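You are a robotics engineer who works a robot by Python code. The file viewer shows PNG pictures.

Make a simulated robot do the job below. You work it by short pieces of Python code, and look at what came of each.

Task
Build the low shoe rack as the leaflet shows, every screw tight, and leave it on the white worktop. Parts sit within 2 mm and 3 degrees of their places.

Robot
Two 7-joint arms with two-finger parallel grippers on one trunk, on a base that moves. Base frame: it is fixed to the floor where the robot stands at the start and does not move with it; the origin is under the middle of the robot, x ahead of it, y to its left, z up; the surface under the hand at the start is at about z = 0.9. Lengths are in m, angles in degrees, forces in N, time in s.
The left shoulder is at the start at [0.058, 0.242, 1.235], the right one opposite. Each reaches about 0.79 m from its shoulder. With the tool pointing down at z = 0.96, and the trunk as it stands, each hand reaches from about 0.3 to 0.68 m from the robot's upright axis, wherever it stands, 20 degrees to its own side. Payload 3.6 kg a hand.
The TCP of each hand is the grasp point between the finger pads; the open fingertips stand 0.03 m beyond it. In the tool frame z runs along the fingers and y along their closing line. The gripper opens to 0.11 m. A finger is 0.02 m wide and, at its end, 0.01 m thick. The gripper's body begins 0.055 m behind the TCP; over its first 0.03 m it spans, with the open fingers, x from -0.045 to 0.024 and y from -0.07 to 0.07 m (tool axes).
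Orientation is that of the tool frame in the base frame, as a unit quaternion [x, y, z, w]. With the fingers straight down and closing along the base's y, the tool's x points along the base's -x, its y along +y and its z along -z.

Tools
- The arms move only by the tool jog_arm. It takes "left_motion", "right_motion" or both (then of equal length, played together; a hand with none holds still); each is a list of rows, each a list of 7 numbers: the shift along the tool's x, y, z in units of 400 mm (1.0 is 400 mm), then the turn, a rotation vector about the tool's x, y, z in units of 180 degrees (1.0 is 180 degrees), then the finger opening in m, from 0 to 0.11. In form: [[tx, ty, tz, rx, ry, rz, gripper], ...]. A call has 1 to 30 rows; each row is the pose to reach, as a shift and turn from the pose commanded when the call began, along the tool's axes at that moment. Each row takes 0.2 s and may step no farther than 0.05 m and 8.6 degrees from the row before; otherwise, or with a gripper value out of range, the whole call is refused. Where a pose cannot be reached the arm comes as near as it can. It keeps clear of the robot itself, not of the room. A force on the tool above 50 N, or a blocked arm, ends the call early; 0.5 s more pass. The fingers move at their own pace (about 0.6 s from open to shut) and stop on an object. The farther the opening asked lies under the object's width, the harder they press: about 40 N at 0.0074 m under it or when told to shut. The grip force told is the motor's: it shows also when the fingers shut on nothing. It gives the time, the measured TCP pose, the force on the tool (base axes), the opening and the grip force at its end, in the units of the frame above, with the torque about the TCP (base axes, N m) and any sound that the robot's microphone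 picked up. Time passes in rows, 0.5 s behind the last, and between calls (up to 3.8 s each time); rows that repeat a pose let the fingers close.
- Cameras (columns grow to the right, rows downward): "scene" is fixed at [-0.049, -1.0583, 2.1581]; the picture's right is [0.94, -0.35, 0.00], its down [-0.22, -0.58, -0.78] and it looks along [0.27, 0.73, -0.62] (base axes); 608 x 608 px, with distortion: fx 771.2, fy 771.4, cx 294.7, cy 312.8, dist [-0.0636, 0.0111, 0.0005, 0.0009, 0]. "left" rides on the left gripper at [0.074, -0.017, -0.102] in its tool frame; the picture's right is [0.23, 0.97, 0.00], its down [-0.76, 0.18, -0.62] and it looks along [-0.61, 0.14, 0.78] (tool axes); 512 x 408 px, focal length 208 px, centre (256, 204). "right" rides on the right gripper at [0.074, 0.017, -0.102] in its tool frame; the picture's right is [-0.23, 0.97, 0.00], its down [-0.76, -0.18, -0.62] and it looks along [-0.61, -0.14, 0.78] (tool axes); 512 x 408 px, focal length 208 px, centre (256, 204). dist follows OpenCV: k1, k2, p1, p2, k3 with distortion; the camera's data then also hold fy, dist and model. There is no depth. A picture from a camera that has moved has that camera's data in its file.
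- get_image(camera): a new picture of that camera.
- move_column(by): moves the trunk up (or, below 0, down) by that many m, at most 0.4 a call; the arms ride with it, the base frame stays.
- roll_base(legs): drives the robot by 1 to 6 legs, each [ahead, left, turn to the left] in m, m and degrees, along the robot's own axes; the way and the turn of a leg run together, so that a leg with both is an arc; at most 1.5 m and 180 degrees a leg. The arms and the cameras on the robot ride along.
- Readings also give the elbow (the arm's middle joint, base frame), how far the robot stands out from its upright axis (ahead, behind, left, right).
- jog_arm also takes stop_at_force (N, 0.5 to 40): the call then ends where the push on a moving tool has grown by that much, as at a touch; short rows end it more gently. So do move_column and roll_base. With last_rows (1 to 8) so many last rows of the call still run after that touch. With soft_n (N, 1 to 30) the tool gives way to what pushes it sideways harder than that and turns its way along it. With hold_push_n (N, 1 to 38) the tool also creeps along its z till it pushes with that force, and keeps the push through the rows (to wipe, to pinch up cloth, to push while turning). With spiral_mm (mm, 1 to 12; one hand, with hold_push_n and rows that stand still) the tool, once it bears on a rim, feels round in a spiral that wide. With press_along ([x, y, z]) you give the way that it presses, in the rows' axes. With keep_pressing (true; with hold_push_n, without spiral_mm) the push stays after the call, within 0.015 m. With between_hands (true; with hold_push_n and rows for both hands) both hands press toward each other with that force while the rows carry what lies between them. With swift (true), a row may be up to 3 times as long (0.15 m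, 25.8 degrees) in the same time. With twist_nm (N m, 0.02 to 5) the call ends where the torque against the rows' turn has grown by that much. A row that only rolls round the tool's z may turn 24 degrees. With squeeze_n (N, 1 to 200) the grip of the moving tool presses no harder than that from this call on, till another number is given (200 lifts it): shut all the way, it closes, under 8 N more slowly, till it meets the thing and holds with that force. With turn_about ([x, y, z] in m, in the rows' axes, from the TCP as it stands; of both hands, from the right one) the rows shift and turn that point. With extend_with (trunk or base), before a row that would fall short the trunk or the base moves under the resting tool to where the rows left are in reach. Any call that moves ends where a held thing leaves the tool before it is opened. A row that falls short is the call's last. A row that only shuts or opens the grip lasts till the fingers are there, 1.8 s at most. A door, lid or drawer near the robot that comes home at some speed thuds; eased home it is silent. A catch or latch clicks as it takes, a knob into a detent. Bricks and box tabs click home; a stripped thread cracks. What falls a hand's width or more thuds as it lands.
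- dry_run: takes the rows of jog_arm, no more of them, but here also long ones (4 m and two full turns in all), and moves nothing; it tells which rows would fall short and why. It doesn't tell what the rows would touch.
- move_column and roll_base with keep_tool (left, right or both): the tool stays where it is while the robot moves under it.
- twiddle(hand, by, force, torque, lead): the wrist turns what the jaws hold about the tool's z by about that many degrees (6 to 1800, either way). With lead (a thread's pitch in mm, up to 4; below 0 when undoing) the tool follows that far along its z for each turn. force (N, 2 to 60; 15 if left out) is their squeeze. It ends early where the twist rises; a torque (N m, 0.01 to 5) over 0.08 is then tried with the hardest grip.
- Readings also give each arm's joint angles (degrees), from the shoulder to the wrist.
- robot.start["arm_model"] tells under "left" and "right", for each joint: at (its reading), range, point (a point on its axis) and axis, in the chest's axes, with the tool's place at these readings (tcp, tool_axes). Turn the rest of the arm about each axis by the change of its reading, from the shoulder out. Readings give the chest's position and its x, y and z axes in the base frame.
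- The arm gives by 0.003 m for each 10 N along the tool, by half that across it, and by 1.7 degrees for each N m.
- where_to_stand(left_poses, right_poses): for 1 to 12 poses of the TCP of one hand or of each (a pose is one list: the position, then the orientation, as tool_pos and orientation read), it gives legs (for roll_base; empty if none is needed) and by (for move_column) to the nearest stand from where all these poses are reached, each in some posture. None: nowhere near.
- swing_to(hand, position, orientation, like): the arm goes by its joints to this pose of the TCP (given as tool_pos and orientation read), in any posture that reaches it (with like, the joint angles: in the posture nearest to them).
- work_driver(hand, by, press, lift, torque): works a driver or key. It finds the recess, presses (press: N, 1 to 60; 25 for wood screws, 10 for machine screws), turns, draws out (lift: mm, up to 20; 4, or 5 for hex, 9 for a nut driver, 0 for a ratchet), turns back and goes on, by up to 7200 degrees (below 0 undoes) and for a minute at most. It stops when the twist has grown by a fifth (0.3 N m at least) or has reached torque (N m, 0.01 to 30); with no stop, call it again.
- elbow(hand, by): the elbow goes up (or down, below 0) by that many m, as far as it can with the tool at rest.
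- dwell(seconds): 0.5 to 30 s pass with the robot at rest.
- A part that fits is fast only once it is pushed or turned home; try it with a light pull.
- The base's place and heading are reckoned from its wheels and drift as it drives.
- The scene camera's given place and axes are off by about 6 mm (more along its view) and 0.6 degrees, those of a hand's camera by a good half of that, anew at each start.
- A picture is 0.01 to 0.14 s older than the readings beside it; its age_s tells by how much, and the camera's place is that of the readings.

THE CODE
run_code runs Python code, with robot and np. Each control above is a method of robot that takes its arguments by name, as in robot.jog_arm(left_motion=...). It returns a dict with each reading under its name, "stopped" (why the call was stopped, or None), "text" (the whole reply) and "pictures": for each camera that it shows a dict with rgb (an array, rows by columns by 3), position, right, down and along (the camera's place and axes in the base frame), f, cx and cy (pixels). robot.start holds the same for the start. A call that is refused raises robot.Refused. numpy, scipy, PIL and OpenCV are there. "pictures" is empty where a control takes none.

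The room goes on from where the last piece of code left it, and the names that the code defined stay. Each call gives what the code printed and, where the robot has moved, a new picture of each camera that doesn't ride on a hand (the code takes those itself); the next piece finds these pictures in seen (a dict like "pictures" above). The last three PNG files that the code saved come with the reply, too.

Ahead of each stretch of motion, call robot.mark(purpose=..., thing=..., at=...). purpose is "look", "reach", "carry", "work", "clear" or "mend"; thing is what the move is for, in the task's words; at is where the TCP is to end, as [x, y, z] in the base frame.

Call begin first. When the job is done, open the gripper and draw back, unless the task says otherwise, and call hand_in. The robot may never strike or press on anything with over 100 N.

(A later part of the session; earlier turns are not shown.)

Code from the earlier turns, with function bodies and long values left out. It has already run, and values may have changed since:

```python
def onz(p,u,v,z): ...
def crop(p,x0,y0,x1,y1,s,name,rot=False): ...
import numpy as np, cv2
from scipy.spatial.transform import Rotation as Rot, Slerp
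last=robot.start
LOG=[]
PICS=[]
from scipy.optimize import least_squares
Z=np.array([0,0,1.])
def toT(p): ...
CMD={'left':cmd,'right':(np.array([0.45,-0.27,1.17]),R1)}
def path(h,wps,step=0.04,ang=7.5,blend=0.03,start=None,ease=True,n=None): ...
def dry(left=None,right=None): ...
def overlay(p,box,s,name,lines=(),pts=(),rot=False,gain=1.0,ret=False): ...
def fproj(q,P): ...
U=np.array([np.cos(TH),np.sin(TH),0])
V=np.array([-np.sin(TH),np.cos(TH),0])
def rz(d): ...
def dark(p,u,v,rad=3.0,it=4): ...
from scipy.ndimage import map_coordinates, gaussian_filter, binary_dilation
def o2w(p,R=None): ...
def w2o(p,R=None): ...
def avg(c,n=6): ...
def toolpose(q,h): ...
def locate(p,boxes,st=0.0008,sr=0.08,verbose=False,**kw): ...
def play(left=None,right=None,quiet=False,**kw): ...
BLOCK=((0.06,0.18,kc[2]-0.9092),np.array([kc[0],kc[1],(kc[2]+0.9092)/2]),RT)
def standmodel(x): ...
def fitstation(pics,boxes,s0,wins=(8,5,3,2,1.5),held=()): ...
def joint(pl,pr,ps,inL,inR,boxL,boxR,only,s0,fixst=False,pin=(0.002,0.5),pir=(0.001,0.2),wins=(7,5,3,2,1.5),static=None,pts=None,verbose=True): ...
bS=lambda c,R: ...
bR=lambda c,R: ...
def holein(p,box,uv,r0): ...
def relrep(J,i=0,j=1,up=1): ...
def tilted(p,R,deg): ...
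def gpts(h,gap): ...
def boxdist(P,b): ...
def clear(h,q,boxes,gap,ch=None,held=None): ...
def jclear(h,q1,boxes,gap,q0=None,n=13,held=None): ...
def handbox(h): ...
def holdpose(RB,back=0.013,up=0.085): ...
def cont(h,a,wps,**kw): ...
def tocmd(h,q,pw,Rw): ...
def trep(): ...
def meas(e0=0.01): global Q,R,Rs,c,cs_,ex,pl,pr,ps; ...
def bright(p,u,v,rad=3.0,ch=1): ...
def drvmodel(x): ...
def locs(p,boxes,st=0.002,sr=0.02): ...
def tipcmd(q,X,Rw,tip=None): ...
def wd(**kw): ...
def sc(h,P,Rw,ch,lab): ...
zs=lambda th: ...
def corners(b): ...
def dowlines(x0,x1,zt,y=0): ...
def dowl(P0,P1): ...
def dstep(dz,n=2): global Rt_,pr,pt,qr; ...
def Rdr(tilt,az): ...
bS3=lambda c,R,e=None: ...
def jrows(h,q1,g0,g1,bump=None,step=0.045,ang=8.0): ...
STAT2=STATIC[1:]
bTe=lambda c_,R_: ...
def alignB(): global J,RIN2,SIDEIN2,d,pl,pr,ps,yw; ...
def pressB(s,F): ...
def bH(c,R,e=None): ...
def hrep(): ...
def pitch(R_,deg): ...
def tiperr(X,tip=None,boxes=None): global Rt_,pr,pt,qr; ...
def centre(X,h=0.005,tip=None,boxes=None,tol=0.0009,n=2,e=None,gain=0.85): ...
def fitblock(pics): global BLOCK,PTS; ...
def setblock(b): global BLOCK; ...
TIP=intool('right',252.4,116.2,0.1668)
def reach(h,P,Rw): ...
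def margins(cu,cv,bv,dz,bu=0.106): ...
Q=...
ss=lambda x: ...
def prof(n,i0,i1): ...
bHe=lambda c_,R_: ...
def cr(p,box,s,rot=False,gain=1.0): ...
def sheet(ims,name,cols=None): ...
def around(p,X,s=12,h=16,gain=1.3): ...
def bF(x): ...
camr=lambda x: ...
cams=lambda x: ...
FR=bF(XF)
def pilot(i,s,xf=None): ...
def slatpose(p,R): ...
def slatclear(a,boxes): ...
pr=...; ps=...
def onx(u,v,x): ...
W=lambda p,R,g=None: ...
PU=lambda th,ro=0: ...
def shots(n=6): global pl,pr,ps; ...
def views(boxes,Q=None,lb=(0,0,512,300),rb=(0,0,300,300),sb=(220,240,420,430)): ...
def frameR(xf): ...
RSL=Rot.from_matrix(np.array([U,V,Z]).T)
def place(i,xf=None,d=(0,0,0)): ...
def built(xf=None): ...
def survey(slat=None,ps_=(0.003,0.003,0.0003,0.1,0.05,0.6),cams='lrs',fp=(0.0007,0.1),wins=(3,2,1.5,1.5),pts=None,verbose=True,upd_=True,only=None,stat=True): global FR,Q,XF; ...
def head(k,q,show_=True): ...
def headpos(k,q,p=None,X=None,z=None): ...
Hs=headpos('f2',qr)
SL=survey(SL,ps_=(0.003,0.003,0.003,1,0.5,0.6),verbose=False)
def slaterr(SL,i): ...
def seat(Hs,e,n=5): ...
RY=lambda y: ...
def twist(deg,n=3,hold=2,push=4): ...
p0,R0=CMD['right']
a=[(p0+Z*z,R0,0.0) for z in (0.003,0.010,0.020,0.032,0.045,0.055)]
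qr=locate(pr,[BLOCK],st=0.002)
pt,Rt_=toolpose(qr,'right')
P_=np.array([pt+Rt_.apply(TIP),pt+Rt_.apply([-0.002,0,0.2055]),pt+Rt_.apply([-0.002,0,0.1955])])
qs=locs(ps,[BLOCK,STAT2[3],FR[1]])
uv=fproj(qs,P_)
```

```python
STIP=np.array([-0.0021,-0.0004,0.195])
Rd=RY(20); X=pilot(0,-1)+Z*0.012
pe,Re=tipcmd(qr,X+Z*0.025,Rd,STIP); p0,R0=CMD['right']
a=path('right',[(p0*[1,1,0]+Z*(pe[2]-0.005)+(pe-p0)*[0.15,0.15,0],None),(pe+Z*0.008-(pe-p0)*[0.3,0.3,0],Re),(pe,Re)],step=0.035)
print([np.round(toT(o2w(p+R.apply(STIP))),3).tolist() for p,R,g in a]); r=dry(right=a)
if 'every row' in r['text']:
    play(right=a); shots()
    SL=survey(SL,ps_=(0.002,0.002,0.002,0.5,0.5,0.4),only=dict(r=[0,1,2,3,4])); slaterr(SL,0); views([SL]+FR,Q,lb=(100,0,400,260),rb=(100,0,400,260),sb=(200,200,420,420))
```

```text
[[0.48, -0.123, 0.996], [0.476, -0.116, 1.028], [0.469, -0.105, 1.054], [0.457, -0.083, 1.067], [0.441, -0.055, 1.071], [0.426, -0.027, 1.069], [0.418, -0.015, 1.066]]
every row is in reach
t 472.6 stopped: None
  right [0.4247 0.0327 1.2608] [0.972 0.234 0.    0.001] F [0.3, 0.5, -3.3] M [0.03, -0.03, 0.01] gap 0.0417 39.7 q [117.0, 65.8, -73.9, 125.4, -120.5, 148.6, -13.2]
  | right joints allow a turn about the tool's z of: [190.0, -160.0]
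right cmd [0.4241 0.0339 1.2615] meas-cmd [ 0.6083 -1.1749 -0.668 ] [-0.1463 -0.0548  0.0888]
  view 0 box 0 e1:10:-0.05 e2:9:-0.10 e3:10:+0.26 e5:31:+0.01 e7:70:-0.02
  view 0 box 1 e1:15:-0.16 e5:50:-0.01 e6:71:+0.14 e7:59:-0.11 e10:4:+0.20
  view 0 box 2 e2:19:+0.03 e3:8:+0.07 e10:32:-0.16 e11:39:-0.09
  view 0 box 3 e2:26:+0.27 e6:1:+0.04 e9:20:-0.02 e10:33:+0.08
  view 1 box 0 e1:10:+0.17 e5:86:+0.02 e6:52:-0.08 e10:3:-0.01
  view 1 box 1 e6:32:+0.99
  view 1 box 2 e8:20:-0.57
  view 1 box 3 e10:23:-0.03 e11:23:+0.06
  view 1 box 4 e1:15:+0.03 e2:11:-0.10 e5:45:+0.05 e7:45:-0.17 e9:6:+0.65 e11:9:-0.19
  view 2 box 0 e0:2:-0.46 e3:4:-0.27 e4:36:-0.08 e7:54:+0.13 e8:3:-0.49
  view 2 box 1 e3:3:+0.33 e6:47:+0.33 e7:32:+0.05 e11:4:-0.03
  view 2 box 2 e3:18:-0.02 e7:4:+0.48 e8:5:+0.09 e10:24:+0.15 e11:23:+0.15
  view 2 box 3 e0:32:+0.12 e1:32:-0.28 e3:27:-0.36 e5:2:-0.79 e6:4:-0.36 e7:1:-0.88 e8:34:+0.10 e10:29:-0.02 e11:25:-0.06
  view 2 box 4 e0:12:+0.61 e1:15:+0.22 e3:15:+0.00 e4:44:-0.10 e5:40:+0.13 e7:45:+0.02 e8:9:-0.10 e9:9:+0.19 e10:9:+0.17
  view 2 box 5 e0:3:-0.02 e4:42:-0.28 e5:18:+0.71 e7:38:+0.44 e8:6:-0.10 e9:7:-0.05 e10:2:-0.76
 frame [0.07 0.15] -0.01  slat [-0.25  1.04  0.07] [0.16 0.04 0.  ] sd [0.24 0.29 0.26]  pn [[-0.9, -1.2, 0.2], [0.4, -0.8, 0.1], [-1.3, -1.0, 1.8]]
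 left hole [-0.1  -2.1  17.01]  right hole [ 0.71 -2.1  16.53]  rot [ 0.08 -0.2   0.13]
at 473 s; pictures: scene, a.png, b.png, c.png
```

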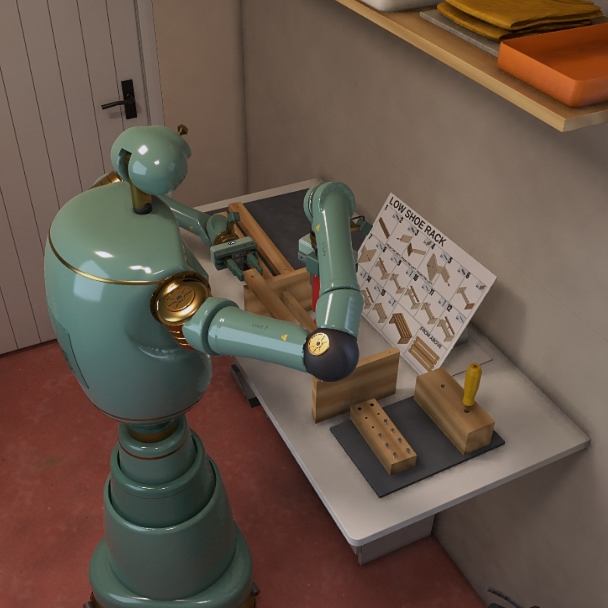

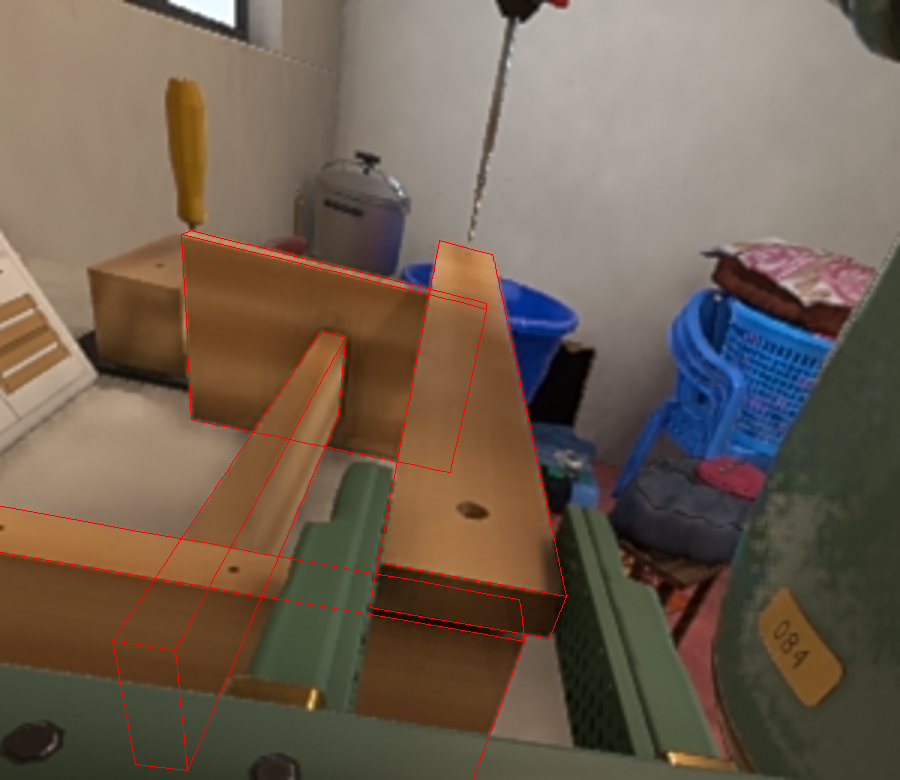

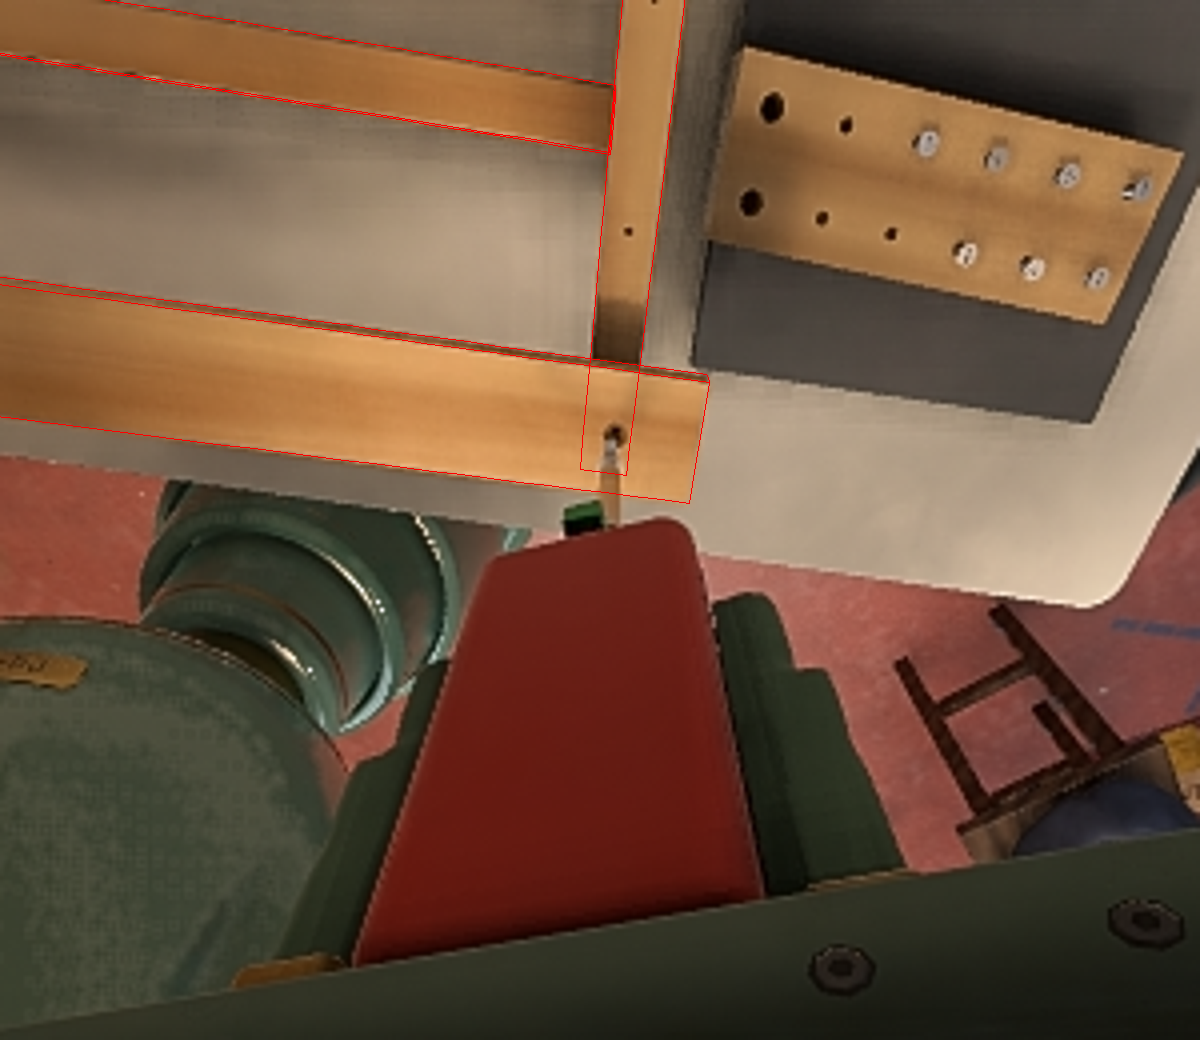

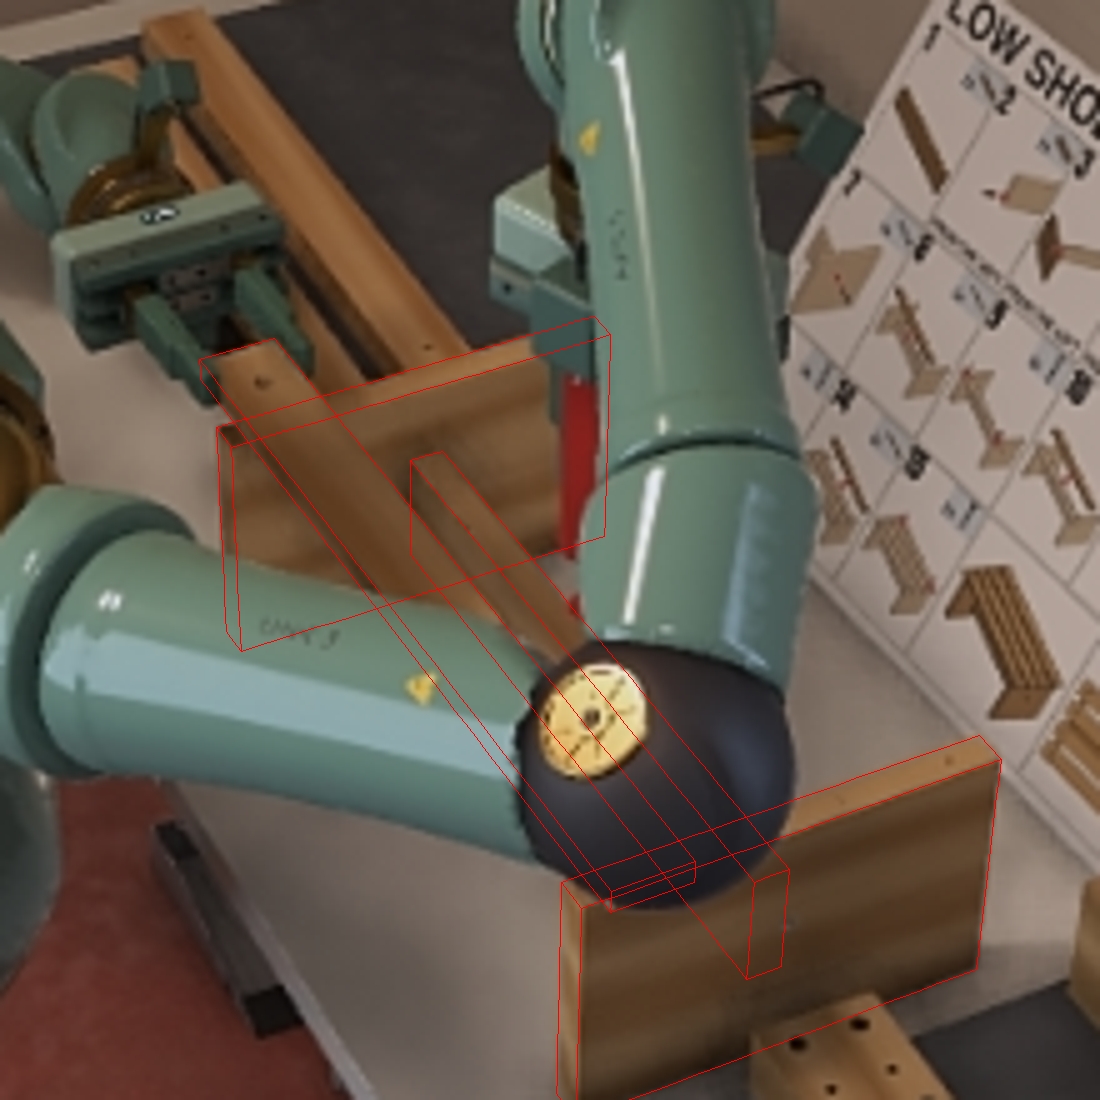

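```python
SLAT=(0.04,0.419,0.012)
SL=survey((SLAT,SL[1],SL[2]),ps_=(0.002,0.002,0.002,0.5,0.5,0.4),only=dict(r=[0,1,2,3,4]),verbose=False); slaterr(SL,0)
def pilots(Q,which):
    for k,i,s in which:
        q=Q['lrs'.index(k)]; X=pilot(i,s); u,v=fproj(q,np.array([X]))[0]
        if not(4<u<508 and 3<v<300): continue
        uv=dark(q,u,v,2.5); print('  pilot',k,i,s,np.round(uv,2),'off',np.round(toT(onz(q,*uv,X[2])-X)*1000,2))
pilots(Q,[('l',1,1),('l',2,1),('l',3,1),('r',1,-1),('r',2,-1)])
def holepos(q,SL,s,r0=0.0041,skip=None):
    X=SL[1]+SL[2].apply([0,s*0.1805,0.006]); X0=X.copy(); f=np.asarray(q['rgb'],float)[...,0]
    for it in range(4):
        th=np.linspace(0,2*np.pi,32,endpoint=False); D=np.c_[np.cos(th),np.sin(th),0*th]; rs=np.arange(r0-0.0018,r0+0.002,0.0001); rr=[];G=[]
        for d in D:
            uv=fproj(q,X+rs[:,None]*d)-0.5; v_=map_coordinates(f,uv.T[::-1],order=1); g=(v_[6:]-v_[:-6]); w=np.clip(g-0.6*g.max(),0,None); G.append(g.max())
            rr.append((w*rs[3:-3]).sum()/max(w.sum(),1e-9) if g.max()>4 else np.nan)
        rr=np.array(rr); ok=np.isfinite(rr)
        if skip is not None: ok&=D@skip<0.6
        s_=least_squares(lambda x:np.r_[(x[0]+D[ok,:2]@x[1:]-rr[ok])/1e-4,(x[0]-r0)/1e-4],[r0,0,0],loss='cauchy',f_scale=2,x_scale=1e-3).x; X[:2]+=s_[1:]
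    print('  hole',s,'px',np.round(fproj(q,np.array([X]))[0],2),'r %.2f'%(s_[0]*1000),'n',ok.sum(),'off model',np.round(toT(X-X0)*1000,2)); return X
hl=holepos(Q[0],SL,1); hr=holepos(Q[1],SL,-1,skip=-U)
def circ(q,X,r): th=np.linspace(0,2*np.pi,25); return fproj(q,X+r*np.c_[np.cos(th),np.sin(th),0*th])
def holeview(items,name,s=18,h=13):
    ims=[]
    for q,X,P in items:
        u,v=fproj(q,np.array([X]))[0].astype(int); ims.append(overlay(q,(u-h,v-h,u+h,v+h),s,None,lines=[circ(q,X,0.0041)],pts=fproj(q,np.array(P)) if len(P) else (),ret=True,gain=1.1))
    sheet(ims,name)
holeview([(Q[0],hl,[]),(Q[1],hr,[])],'a.png')
```

```text
frame [ 0.03 -0.03] -0.007  slat [ 0.09 -0.24 -0.17] [-0.07  0.05  0.01] sd [0.24 0.27 0.24]  pn [[-0.8, -1.3, 0.2], [0.4, -0.7, 0.0], [-1.2, -0.8, 1.5]]
 left hole [-0.11 -2.32 16.62]  right hole [ 0.84 -2.32 16.59]  rot [ 0.01 -0.15  0.15]
  pilot l 1 1 [177.88 189.92] off [-0.1   0.21  0.  ]
  pilot l 2 1 [ 99.48 176.  ] off [-0.56 -0.05  0.  ]
  pilot l 3 1 [ 11.87 160.94] off [-0.76  0.26  0.  ]
  pilot r 1 -1 [257.12  57.91] off [0.35 0.26 0.  ]
  hole 1 px [257.47 170.23] r 3.95 n 32 off model [-0.03 -0.08  0.  ]
  hole -1 px [253.83 109.83] r 3.98 n 22 off model [-1.63  0.03  0.  ]
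at 473 s; pictures: a.png
```

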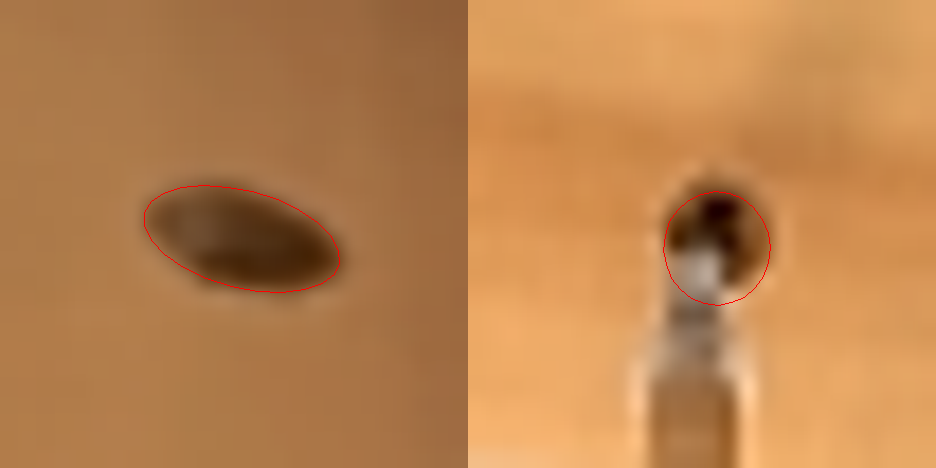

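```python
PU_=[-0.0847,-0.02825,0.02825,0.0847]
def slatcmd(SL,i,hover,pitch=0.0,gain=1.0):
    """left command that brings the held slat to place i; pitch>0 lowers the far end (deg)"""
    t=place(i); pt,Rt_=toolpose(Q[0],'left'); Rs=Rot.from_rotvec(U*np.radians(pitch))*t[2]
    D=Rs*SL[2].inv(); hl_=SL[1]+SL[2].apply([0,0.1805,0]); ht=t[1]+t[2].apply([0,0.1805,hover])
    return tocmd('left',Q[0],ht+D.apply(pt-hl_),D*Rt_)
def screwerr(X,q=None):
    pt,Rt_=toolpose(Q[1] if q is None else q,'right'); e=pt+Rt_.apply(STIP)-X; print(' screw point - hole',np.round(toT(e)*1000,2),'lean',np.round(toT(Rt_.apply([0,0,1]))[:2]*57.3,2)); return e
Xh=pilot(0,-1)+Z*0.012; screwerr(Xh)
pe,Re=slatcmd(SL,0,0.0025); pR,RR=tipcmd(Q[1],Xh+Z*0.011,Rd,STIP)
aL=path('left',[(pe,Re)],step=0.005); aR=path('right',[(pR,RR)],n=len(aL))
robot.mark(purpose='carry',thing='first slat',at=[float(x) for x in pe])
play(left=aL,right=aR); shots()
SL=(SLAT,place(0)[1]+Z*0.0025,place(0)[2]); SL=survey(SL,ps_=(0.002,0.002,0.002,0.5,0.5,0.4),only=dict(r=[0,1,2,3,4]),verbose=False); slaterr(SL,0)
Xh=pilot(0,-1)+Z*0.012; e=screwerr(Xh); pilots(Q,[('l',1,1),('l',2,1),('r',1,-1),('r',2,-1)]); hl=holepos(Q[0],SL,1)
pt,Rt_=toolpose(Q[1],'right'); holeview([(Q[0],hl,[]),(Q[1],SL[1]+SL[2].apply([0,-0.1805,0.006]),[pt+Rt_.apply(STIP)])],'a.png')
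```

```text
screw point - hole [-0.12 -0.47 24.4 ] lean [ 0.07 -0.11]
t 473.8 stopped: None
  left [0.3745 0.4245 1.0421] [ 0.527 -0.471  0.529  0.469] F [0.1, 0.0, -1.5] M [0.19, 0.03, 0.01] gap 0.039 40.1 q [30.3, 63.2, -59.5, 120.3, -33.7, 45.1, -121.3]
  right [0.4248 0.035  1.2473] [0.972 0.233 0.    0.001] F [0.2, -0.4, -3.5] M [0.01, -0.01, 0.0] gap 0.0417 39.6 q [114.2, 66.4, -72.9, 127.2, -119.9, 146.0, -10.5]
  | left joints allow a turn about the tool's z of: [70.0, -350.0]
  | right joints allow a turn about the tool's z of: [190.0, -170.0]
left cmd [0.3769 0.4246 1.0441] meas-cmd [-2.402  -0.1246 -2.0386] [ 0.0363 -0.3805  0.0377]
right cmd [0.4244 0.034  1.2481] meas-cmd [ 0.3815  0.9745 -0.7665] [-0.2497 -0.1401  0.2115]
 frame [ 0.08 -0.04] -0.047  slat [-0.22 -0.45 -1.67] [0.   0.08 0.12] sd [0.25 0.29 0.25]  pn [[-0.7, -0.8, -0.1], [-0.5, -0.0, 1.2], [-1.1, -0.7, 1.3]]
 left hole [-0.81 -0.48  0.84]  right hole [ 0.23 -0.48  0.83]  rot [0.   0.08 0.17]
 screw point - hole [-0.78  1.67 11.07] lean [ 0.09 -0.08]
  pilot l 1 1 [177.42 170.92] off [-0.19  0.15  0.  ]
  pilot l 2 1 [ 94.11 155.09] off [-0.33 -0.21  0.  ]
  pilot r 1 -1 [259.13  58.2 ] off [0.48 0.08 0.  ]
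  hole 1 px [257.47 170.22] r 3.94 n 32 off model [ 0.03 -0.16  0.  ]
at 474 s; pictures: scene, a.png
```

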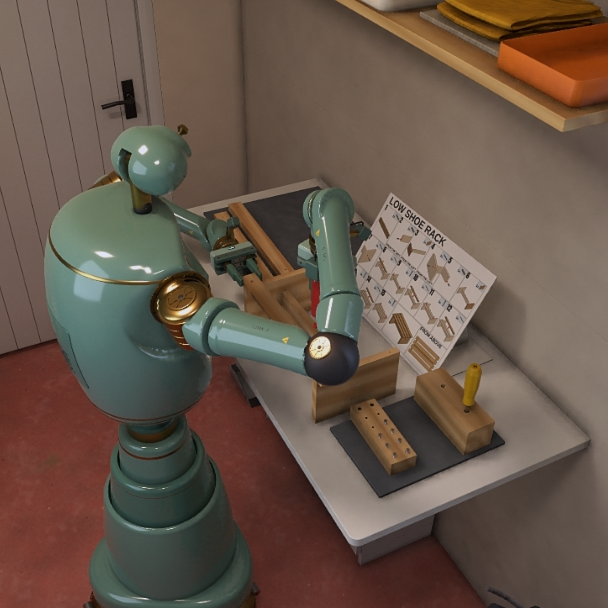

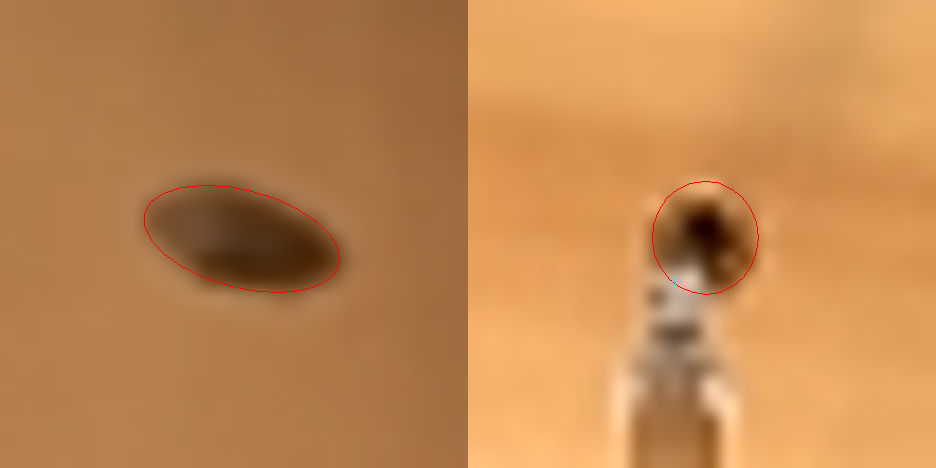

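```python
pc,Rc=CMD['left']; pe=pc+U*0.0005+V*0.0005-Z*0.002
pR=CMD['right'][0]-np.r_[e[:2]*0.8,e[2]-0.005]
aL=path('left',[(pe,Rc)],n=2); aR=path('right',[(pR,None)],n=2)
play(left=aL+aL[-1:],right=aR+aR[-1:]); shots()
def check(i,s=-1,slat=True):
    global SL,Xh,e
    SL=survey((SLAT,SL[1]*[1,1,0]+Z*place(i)[1][2],SL[2]),ps_=(0.002,0.002,0.0005,0.1,0.2,0.4),only=dict(r=list(range(len(FR)+2))),verbose=False); slaterr(SL,i)
    Xh=SL[1]+SL[2].apply([0,s*0.1805,0.006]); e=screwerr(Xh); pilots(Q,[('l',j,1) for j in range(i+1,min(4,i+3))]+[('r',j,s) for j in range(i+1,min(4,i+3))])
    pt,Rt_=toolpose(Q[1],'right'); P_=[pt+Rt_.apply(STIP),pt+Rt_.apply(TIP)]; holeview([(Q[1],Xh,P_),(Q[0],Xh,P_),(Q[2],Xh,P_)],'a.png',s=16,h=16)
check(0)
```

```text
t 474.5 stopped: None
  left [0.3765 0.4249 1.0412] [ 0.529 -0.468  0.53   0.47 ] F [0.4, -0.5, 1.4] M [0.12, 0.0, 0.0] gap 0.039 40.0 q [30.1, 63.1, -59.3, 119.8, -33.5, 45.7, -121.7]
  right [0.4255 0.0319 1.2405] [ 0.972  0.233 -0.001  0.001] F [0.3, -0.4, -3.7] M [0.04, 0.01, 0.02] gap 0.0417 40.3 q [113.0, 67.0, -72.8, 127.8, -120.0, 144.9, -10.1]
  | left joints allow a turn about the tool's z of: [70.0, -350.0]
  | right joints allow a turn about the tool's z of: [190.0, -170.0]
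left cmd [0.3773 0.4252 1.0421] meas-cmd [-0.8393 -0.2803 -0.9386] [-0.1514 -0.1043  0.3205]
right cmd [0.4252 0.0328 1.242 ] meas-cmd [ 0.3036 -0.8715 -1.4947] [-0.2763 -0.0286  0.2116]
 frame [0.06 0.11] 0.025  slat [0.97 0.91 0.47] [-0.13  0.02  0.01] sd [0.25 0.29 0.24]  pn [[-1.1, -2.6, -0.4], [-0.3, -0.9, 1.6], [-1.1, -0.7, 1.3]]
 left hole [0.12 0.35 0.07]  right hole [1.09 0.36 0.87]  rot [-0.13  0.1   0.15]
 screw point - hole [-1.14 -0.36  3.57] lean [-0.07 -0.09]
  pilot l 1 1 [178.68 169.  ] off [-0.02 -0.19  0.  ]
  pilot l 2 1 [ 95.59 152.96] off [-0.41 -0.14  0.  ]
  pilot r 1 -1 [257.95  58.94] off [ 0.44 -0.06  0.  ]
at 475 s; pictures: scene, a.png
```

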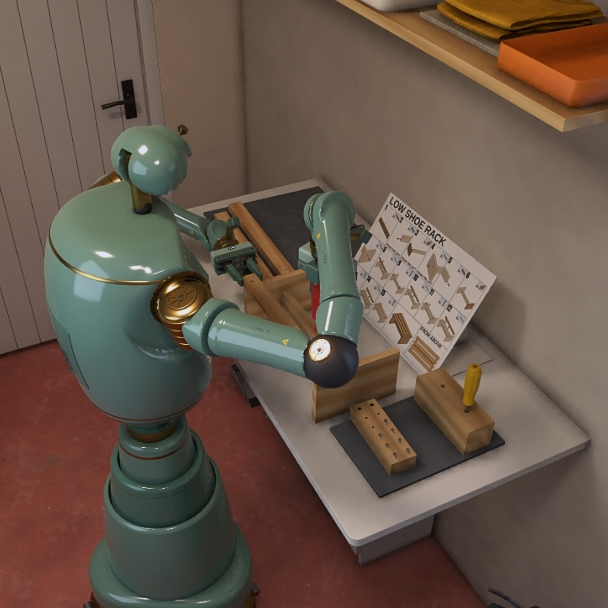

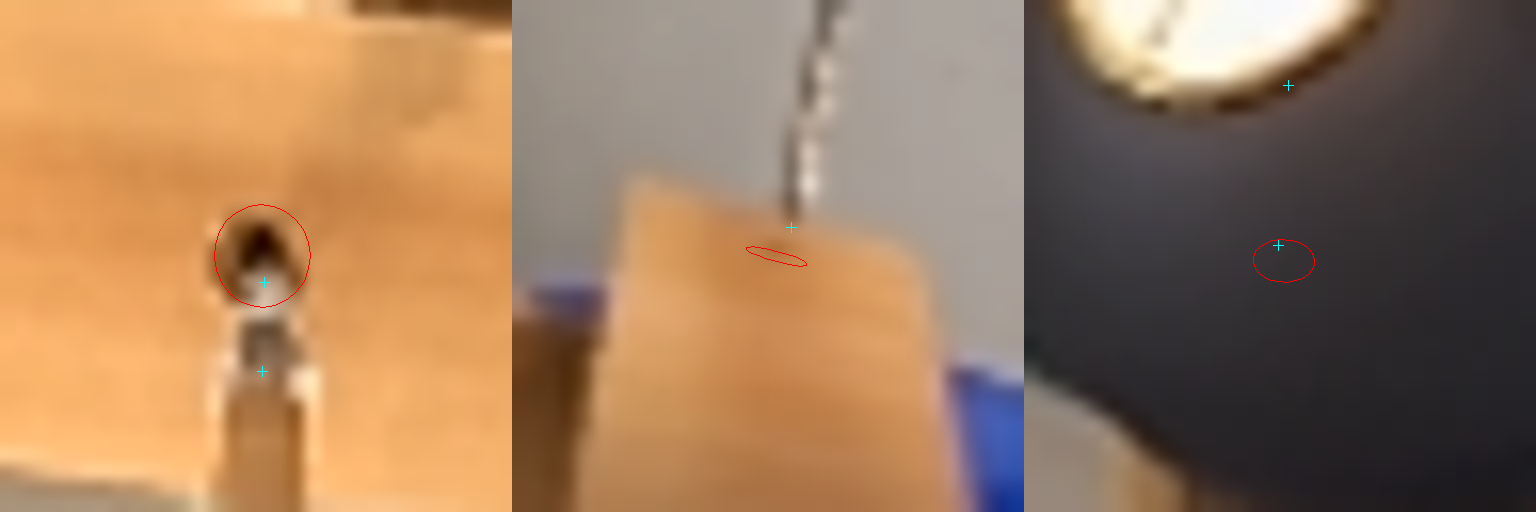

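```python
pc,Rc=CMD['left']; D=Rot.from_rotvec(U*np.radians(0.45)+Z*np.radians(-0.08)); piv=pc-V*0.034
pe=piv+D.apply(pc-piv)-Z*0.0007
robot.mark(purpose='work',thing='first slat, held down on the sides',at=[float(x) for x in pe])
play(left=[(pe,D*Rc,0.0)]*2); shots(); check(0)
```

```text
t 475.0 stopped: None
  left [0.3766 0.425  1.0413] [ 0.528 -0.471  0.526  0.472] F [0.0, -0.3, 2.1] M [0.11, 0.04, -0.08] gap 0.039 40.0 q [30.7, 63.1, -59.6, 119.7, -34.1, 46.1, -121.1]
  | left joints allow a turn about the tool's z of: [70.0, -350.0]
left cmd [0.3774 0.4252 1.0417] meas-cmd [-0.7866 -0.1848 -0.4056] [-0.377  -0.0291 -0.1717]
 frame [0.08 0.03] -0.021  slat [-1.7   0.29 -0.03] [ 0.11  0.02 -0.43] sd [0.24 0.28 0.23]  pn [[-0.9, -1.1, -0.5], [-0.3, -1.0, 1.7], [-1.1, -0.8, 1.4]]
 left hole [-0.36  0.57 -0.1 ]  right hole [-1.96  0.58  0.03]  rot [-0.02  0.12 -0.25]
 screw point - hole [ 1.93 -0.54  4.85] lean [-0.02 -0.1 ]
  pilot l 1 1 [178.22 169.04] off [-0.06 -0.13  0.  ]
  pilot l 2 1 [ 94.48 153.19] off [-0.31 -0.29  0.  ]
  pilot r 1 -1 [257.98  58.98] off [ 0.41 -0.04  0.  ]
at 475 s; pictures: scene, a.png
```

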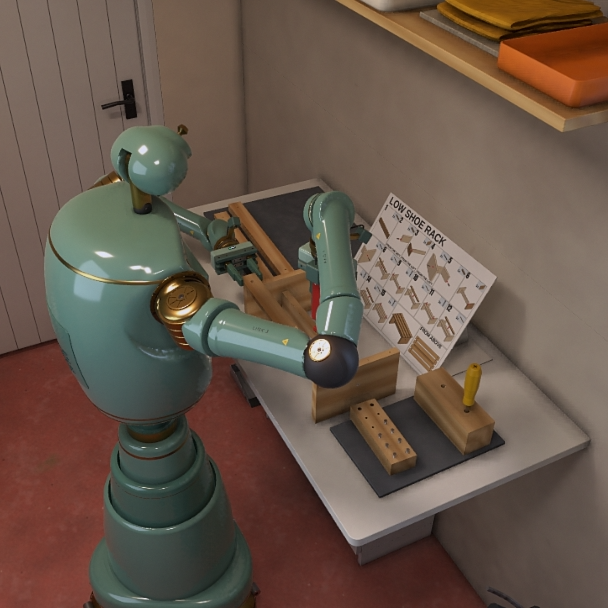

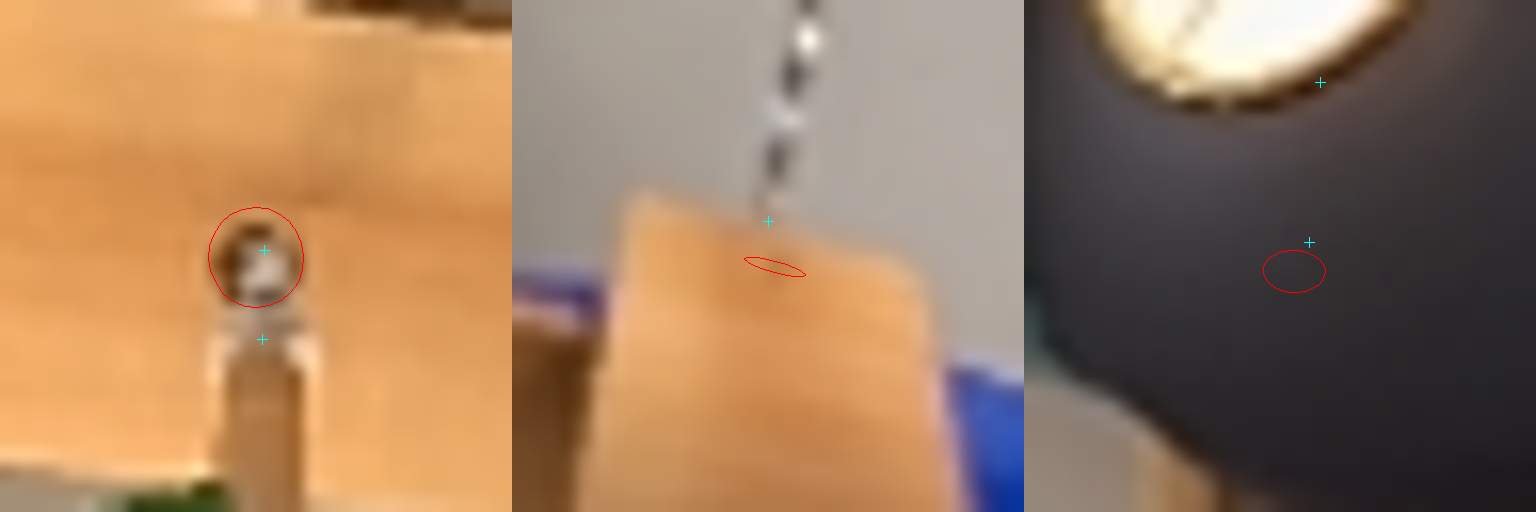

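```python
def nudge(yaw=0,pitch=0,d=(0,0,0),n=2):
    pc,Rc=CMD['left']; D=Rot.from_rotvec(U*np.radians(pitch)+Z*np.radians(yaw)); piv=pc-V*0.034
    return play(left=[(piv+D.apply(pc-piv)+RSL.apply(np.array(d)*0.001),D*Rc,0.0)]*n)
nudge(0.27,0,(0.15,-0.2,0)); shots(); check(0)
```

```text
t 475.5 stopped: None
  left [0.3764 0.4249 1.0413] [ 0.53  -0.468  0.528  0.47 ] F [-0.7, -0.4, 2.6] M [0.11, -0.02, 0.01] gap 0.039 39.9 q [30.3, 63.2, -59.4, 120.0, -33.7, 45.4, -121.1]
  | left joints allow a turn about the tool's z of: [70.0, -350.0]
left cmd [0.3774 0.425  1.0417] meas-cmd [-1.0002 -0.0846 -0.4056] [-0.4366  0.0219  0.0768]
 frame [-0.01  0.  ] -0.013  slat [ 1.63 -0.13 -0.2 ] [0.03 0.01 0.44] sd [0.25 0.29 0.23]  pn [[-0.3, -2.0, 0.1], [-0.4, -0.9, 1.7], [-1.1, -0.7, 1.3]]
 left hole [-0.16  0.43 -0.16]  right hole [ 1.12  0.43 -0.24]  rot [0.01 0.13 0.2 ]
 screw point - hole [-1.23 -0.23  5.21] lean [-0.01 -0.11]
  pilot l 1 1 [178.62 168.94] off [-0.16  0.16  0.  ]
  pilot l 2 1 [ 95.59 152.86] off [-0.54  0.02  0.  ]
  pilot r 1 -1 [258.01  58.98] off [0.33 0.09 0.  ]
at 476 s; pictures: scene, a.png
```

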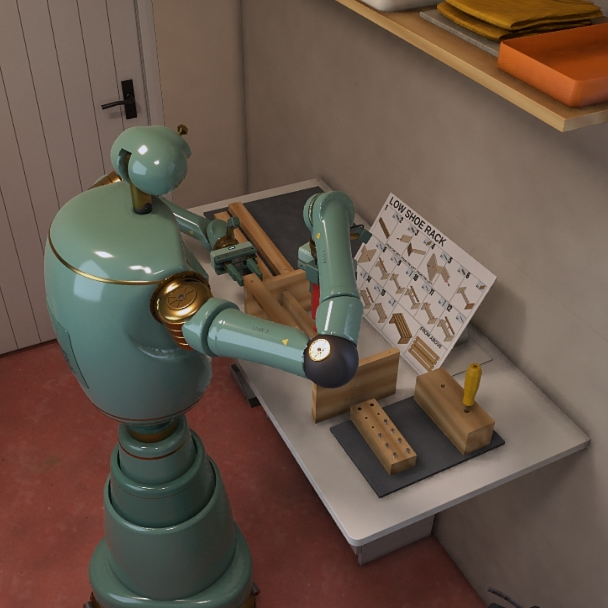

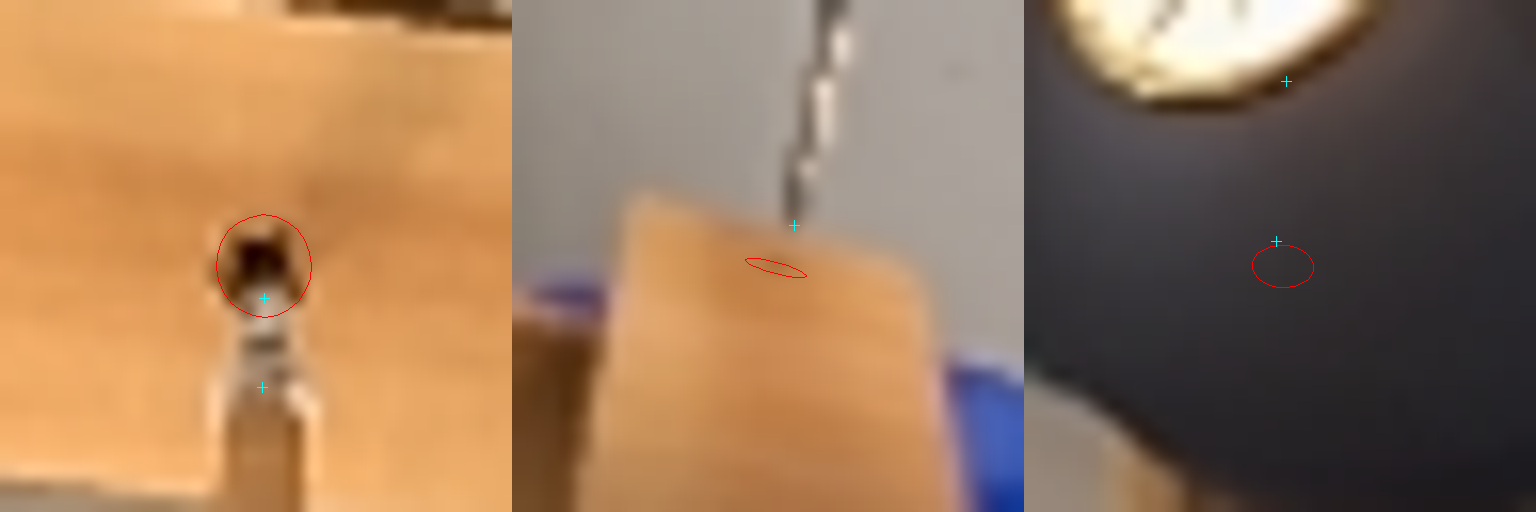

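```python
robot.mark(purpose='work',thing='right screw of the first slat',at=[float(x) for x in CMD['right'][0]-Z*0.035])
z0=last['right_tool_pos'][2]
r=wd(by=7200,press=25,lift=12); print(r['text'][-900:]); print('z start',z0)
shots(); 
SL=survey((SLAT,SL[1],SL[2]),ps_=(0.002,0.002,0.0005,0.1,0.2,0.4),fp=(0.002,0.5),only=dict(r=list(range(len(FR)+2))),verbose=False,wins=(5,3,2,1.5)); slaterr(SL,0)
Xh=SL[1]+SL[2].apply([0,-0.1805,0.006]); pt,Rt_=toolpose(Q[1],'right'); print('bit tip - hole',toT(pt+Rt_.apply(TIP)-Xh)*1000)
holeview([(Q[1],Xh,[]),(Q[0],Xh,[])],'a.png',s=16,h=18); views([SL]+FR,Q,lb=None,rb=(100,0,400,260),sb=None)
```

```text
t 510.3 stopped: the twist has grown
  left [0.3773 0.4251 1.0408] [ 0.528 -0.468  0.53   0.471] F [1.2, 0.6, 1.4] M [-0.18, -0.04, -0.08] gap 0.039 39.8 q [30.2, 62.9, -59.3, 119.8, -33.6, 45.5, -121.5]
  right [0.4221 0.0323 1.2009] [0.969 0.248 0.006 0.   ] F [-0.7, -0.4, -3.7] M [-0.01, 0.1, 0.27] gap 0.0417 40.2 q [105.7, 70.0, -71.7, 132.8, -119.6, 137.0, -6.2]
  | heard: click
  | turned: 0.0
  | stopped: the twist has grown
]
left_orientation: [0.528, -0.468, 0.53, 0.471]
left_wrist_force: [1.2, 0.6, 1.4]
left_moment: [-0.18, -0.04, -0.08]
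left_finger_gap: 0.039
left_finger_force: 39.8
left_joint angles: [30.2, 62.9, -59.3, 119.8, -33.6, 45.5, -121.5]
left_elbow: [0.1439, 0.7955, 1.1197]
right_tool_pos: [0.4221, 0.0323, 1.2009]
right_orientation: [0.969, 0.248, 0.006, 0.0]
right_wrist_force: [-0.7, -0.4, -3.7]
right_moment: [-0.01, 0.1, 0.27]
right_finger_gap: 0.0417
right_finger_force: 40.2
right_joint angles: [105.7, 70.0, -71.7, 132.8, -119.6, 137.0, -6.2]
right_elbow: [0.3217, -0.2243, 1.2933]
trunk travel left (down, up): [-0.376, 0.387]
robot x, y, heading: [0.075, 0.274, 7.3]
stands out: [0.411, 0.287, 0.581, 0.593]
chest position: [0.1073, 0.2797, 1.2621]
chest axes: [[0.9878, 0.1284, -0.0883], [-0.1289, 0.9917, 0.0003], [0.0876, 0.0111, 0.9961]]
heard: click
turned: 0.0
stopped: the twist has grown
z start 1.2409
 frame [ 0.02 -0.32] 0.02  slat [-0.11 -1.26  0.19] [-0.01  0.   -0.14] sd [0.25 0.28 0.25]  pn [[-0.8, -1.6, -0.9], [0.9, -0.1, 0.3], [-1.2, -0.8, 1.4]]
 left hole [ 0.21 -0.48  0.02]  right hole [ 0.49 -0.48 -0.03]  rot [0.01 0.13 0.05]
bit tip - hole [ 0.143   0.4611 -5.941 ]
at 510 s; pictures: scene, a.png, b.png
```

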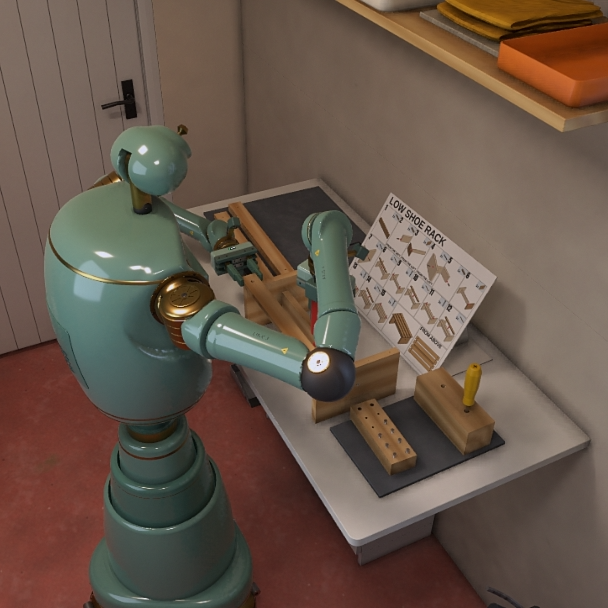

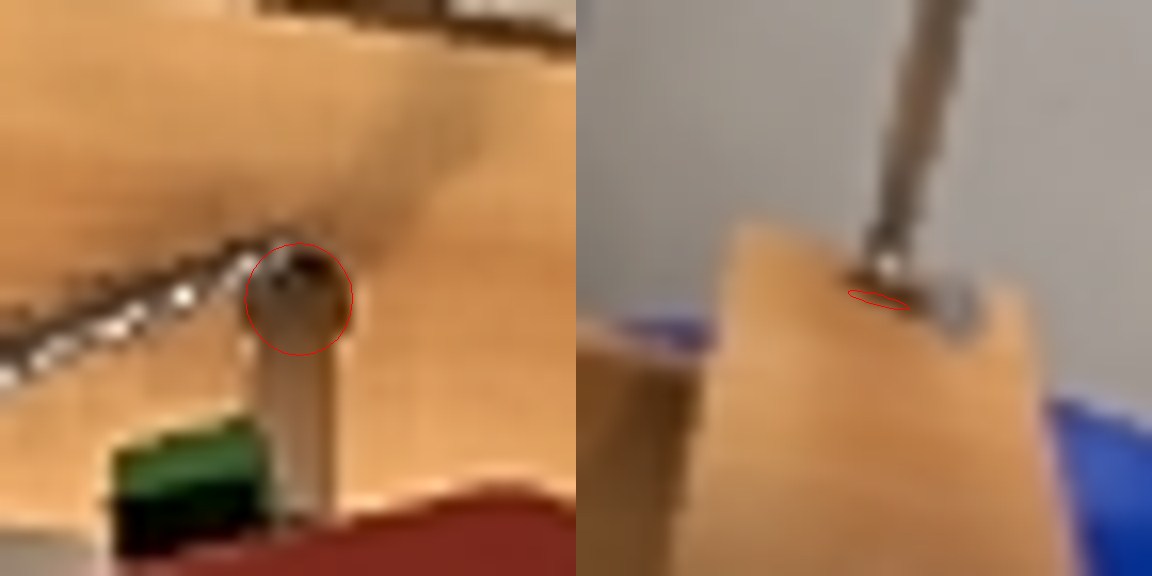

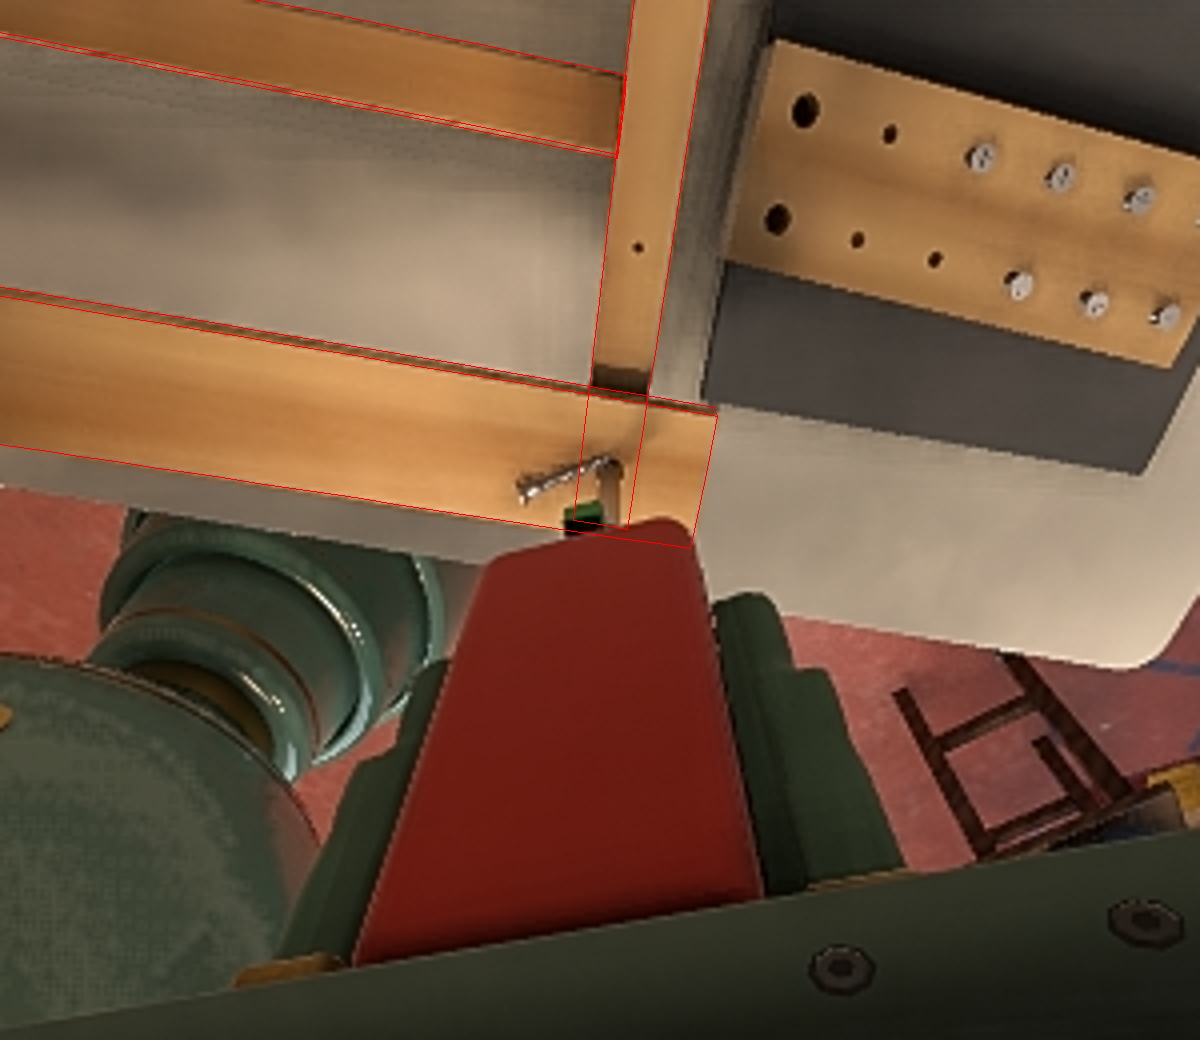

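```python
pr=avg('right',16); pl=avg('left',16)
sheet([cr(pr,(218,100,268,140),20,gain=1.0)],'a.png'); sheet([cr(pl,(236,76,286,116),20,gain=1.2)],'b.png'); crop(pr,170,90,330,260,6,'c.png')
print(len(LOG)); print(type(LOG[-1]))
for l in LOG:
    t=l['text'] if isinstance(l,dict) else str(l)
    if 'turned:' in t: print('---',t[:60].replace('\n',' '),'|',t[t.find('chest axes'):][90:].replace('\n',' | '))
```

```text
137
<class 'dict'>
--- time: 187.5 left_tool_pos: [0.453, 0.2566, 1.1585] left_orie | ]] | turned: 0.0
--- time: 226.5 left_tool_pos: [0.4524, 0.2566, 1.1591] left_ori | 4]] | turned: 0.0 | stopped: the bit climbs out: the screw is home, or wants a harder push
--- time: 378.6 left_tool_pos: [0.4533, 0.2504, 1.0723] left_ori | ] | turned: 0.0 | stopped: nothing hangs on the bit
--- time: 421.1 left_tool_pos: [0.4531, 0.2506, 1.0723] left_ori | ]] | turned: 0.0 | stopped: the driver has come to a stand: the screw is home, or wants a harder push
--- time: 510.3 left_tool_pos: [0.3773, 0.4251, 1.0408] left_ori | ]] | heard: click | turned: 0.0 | stopped: the twist has grown
at 510 s; pictures: a.png, b.png, c.png
```

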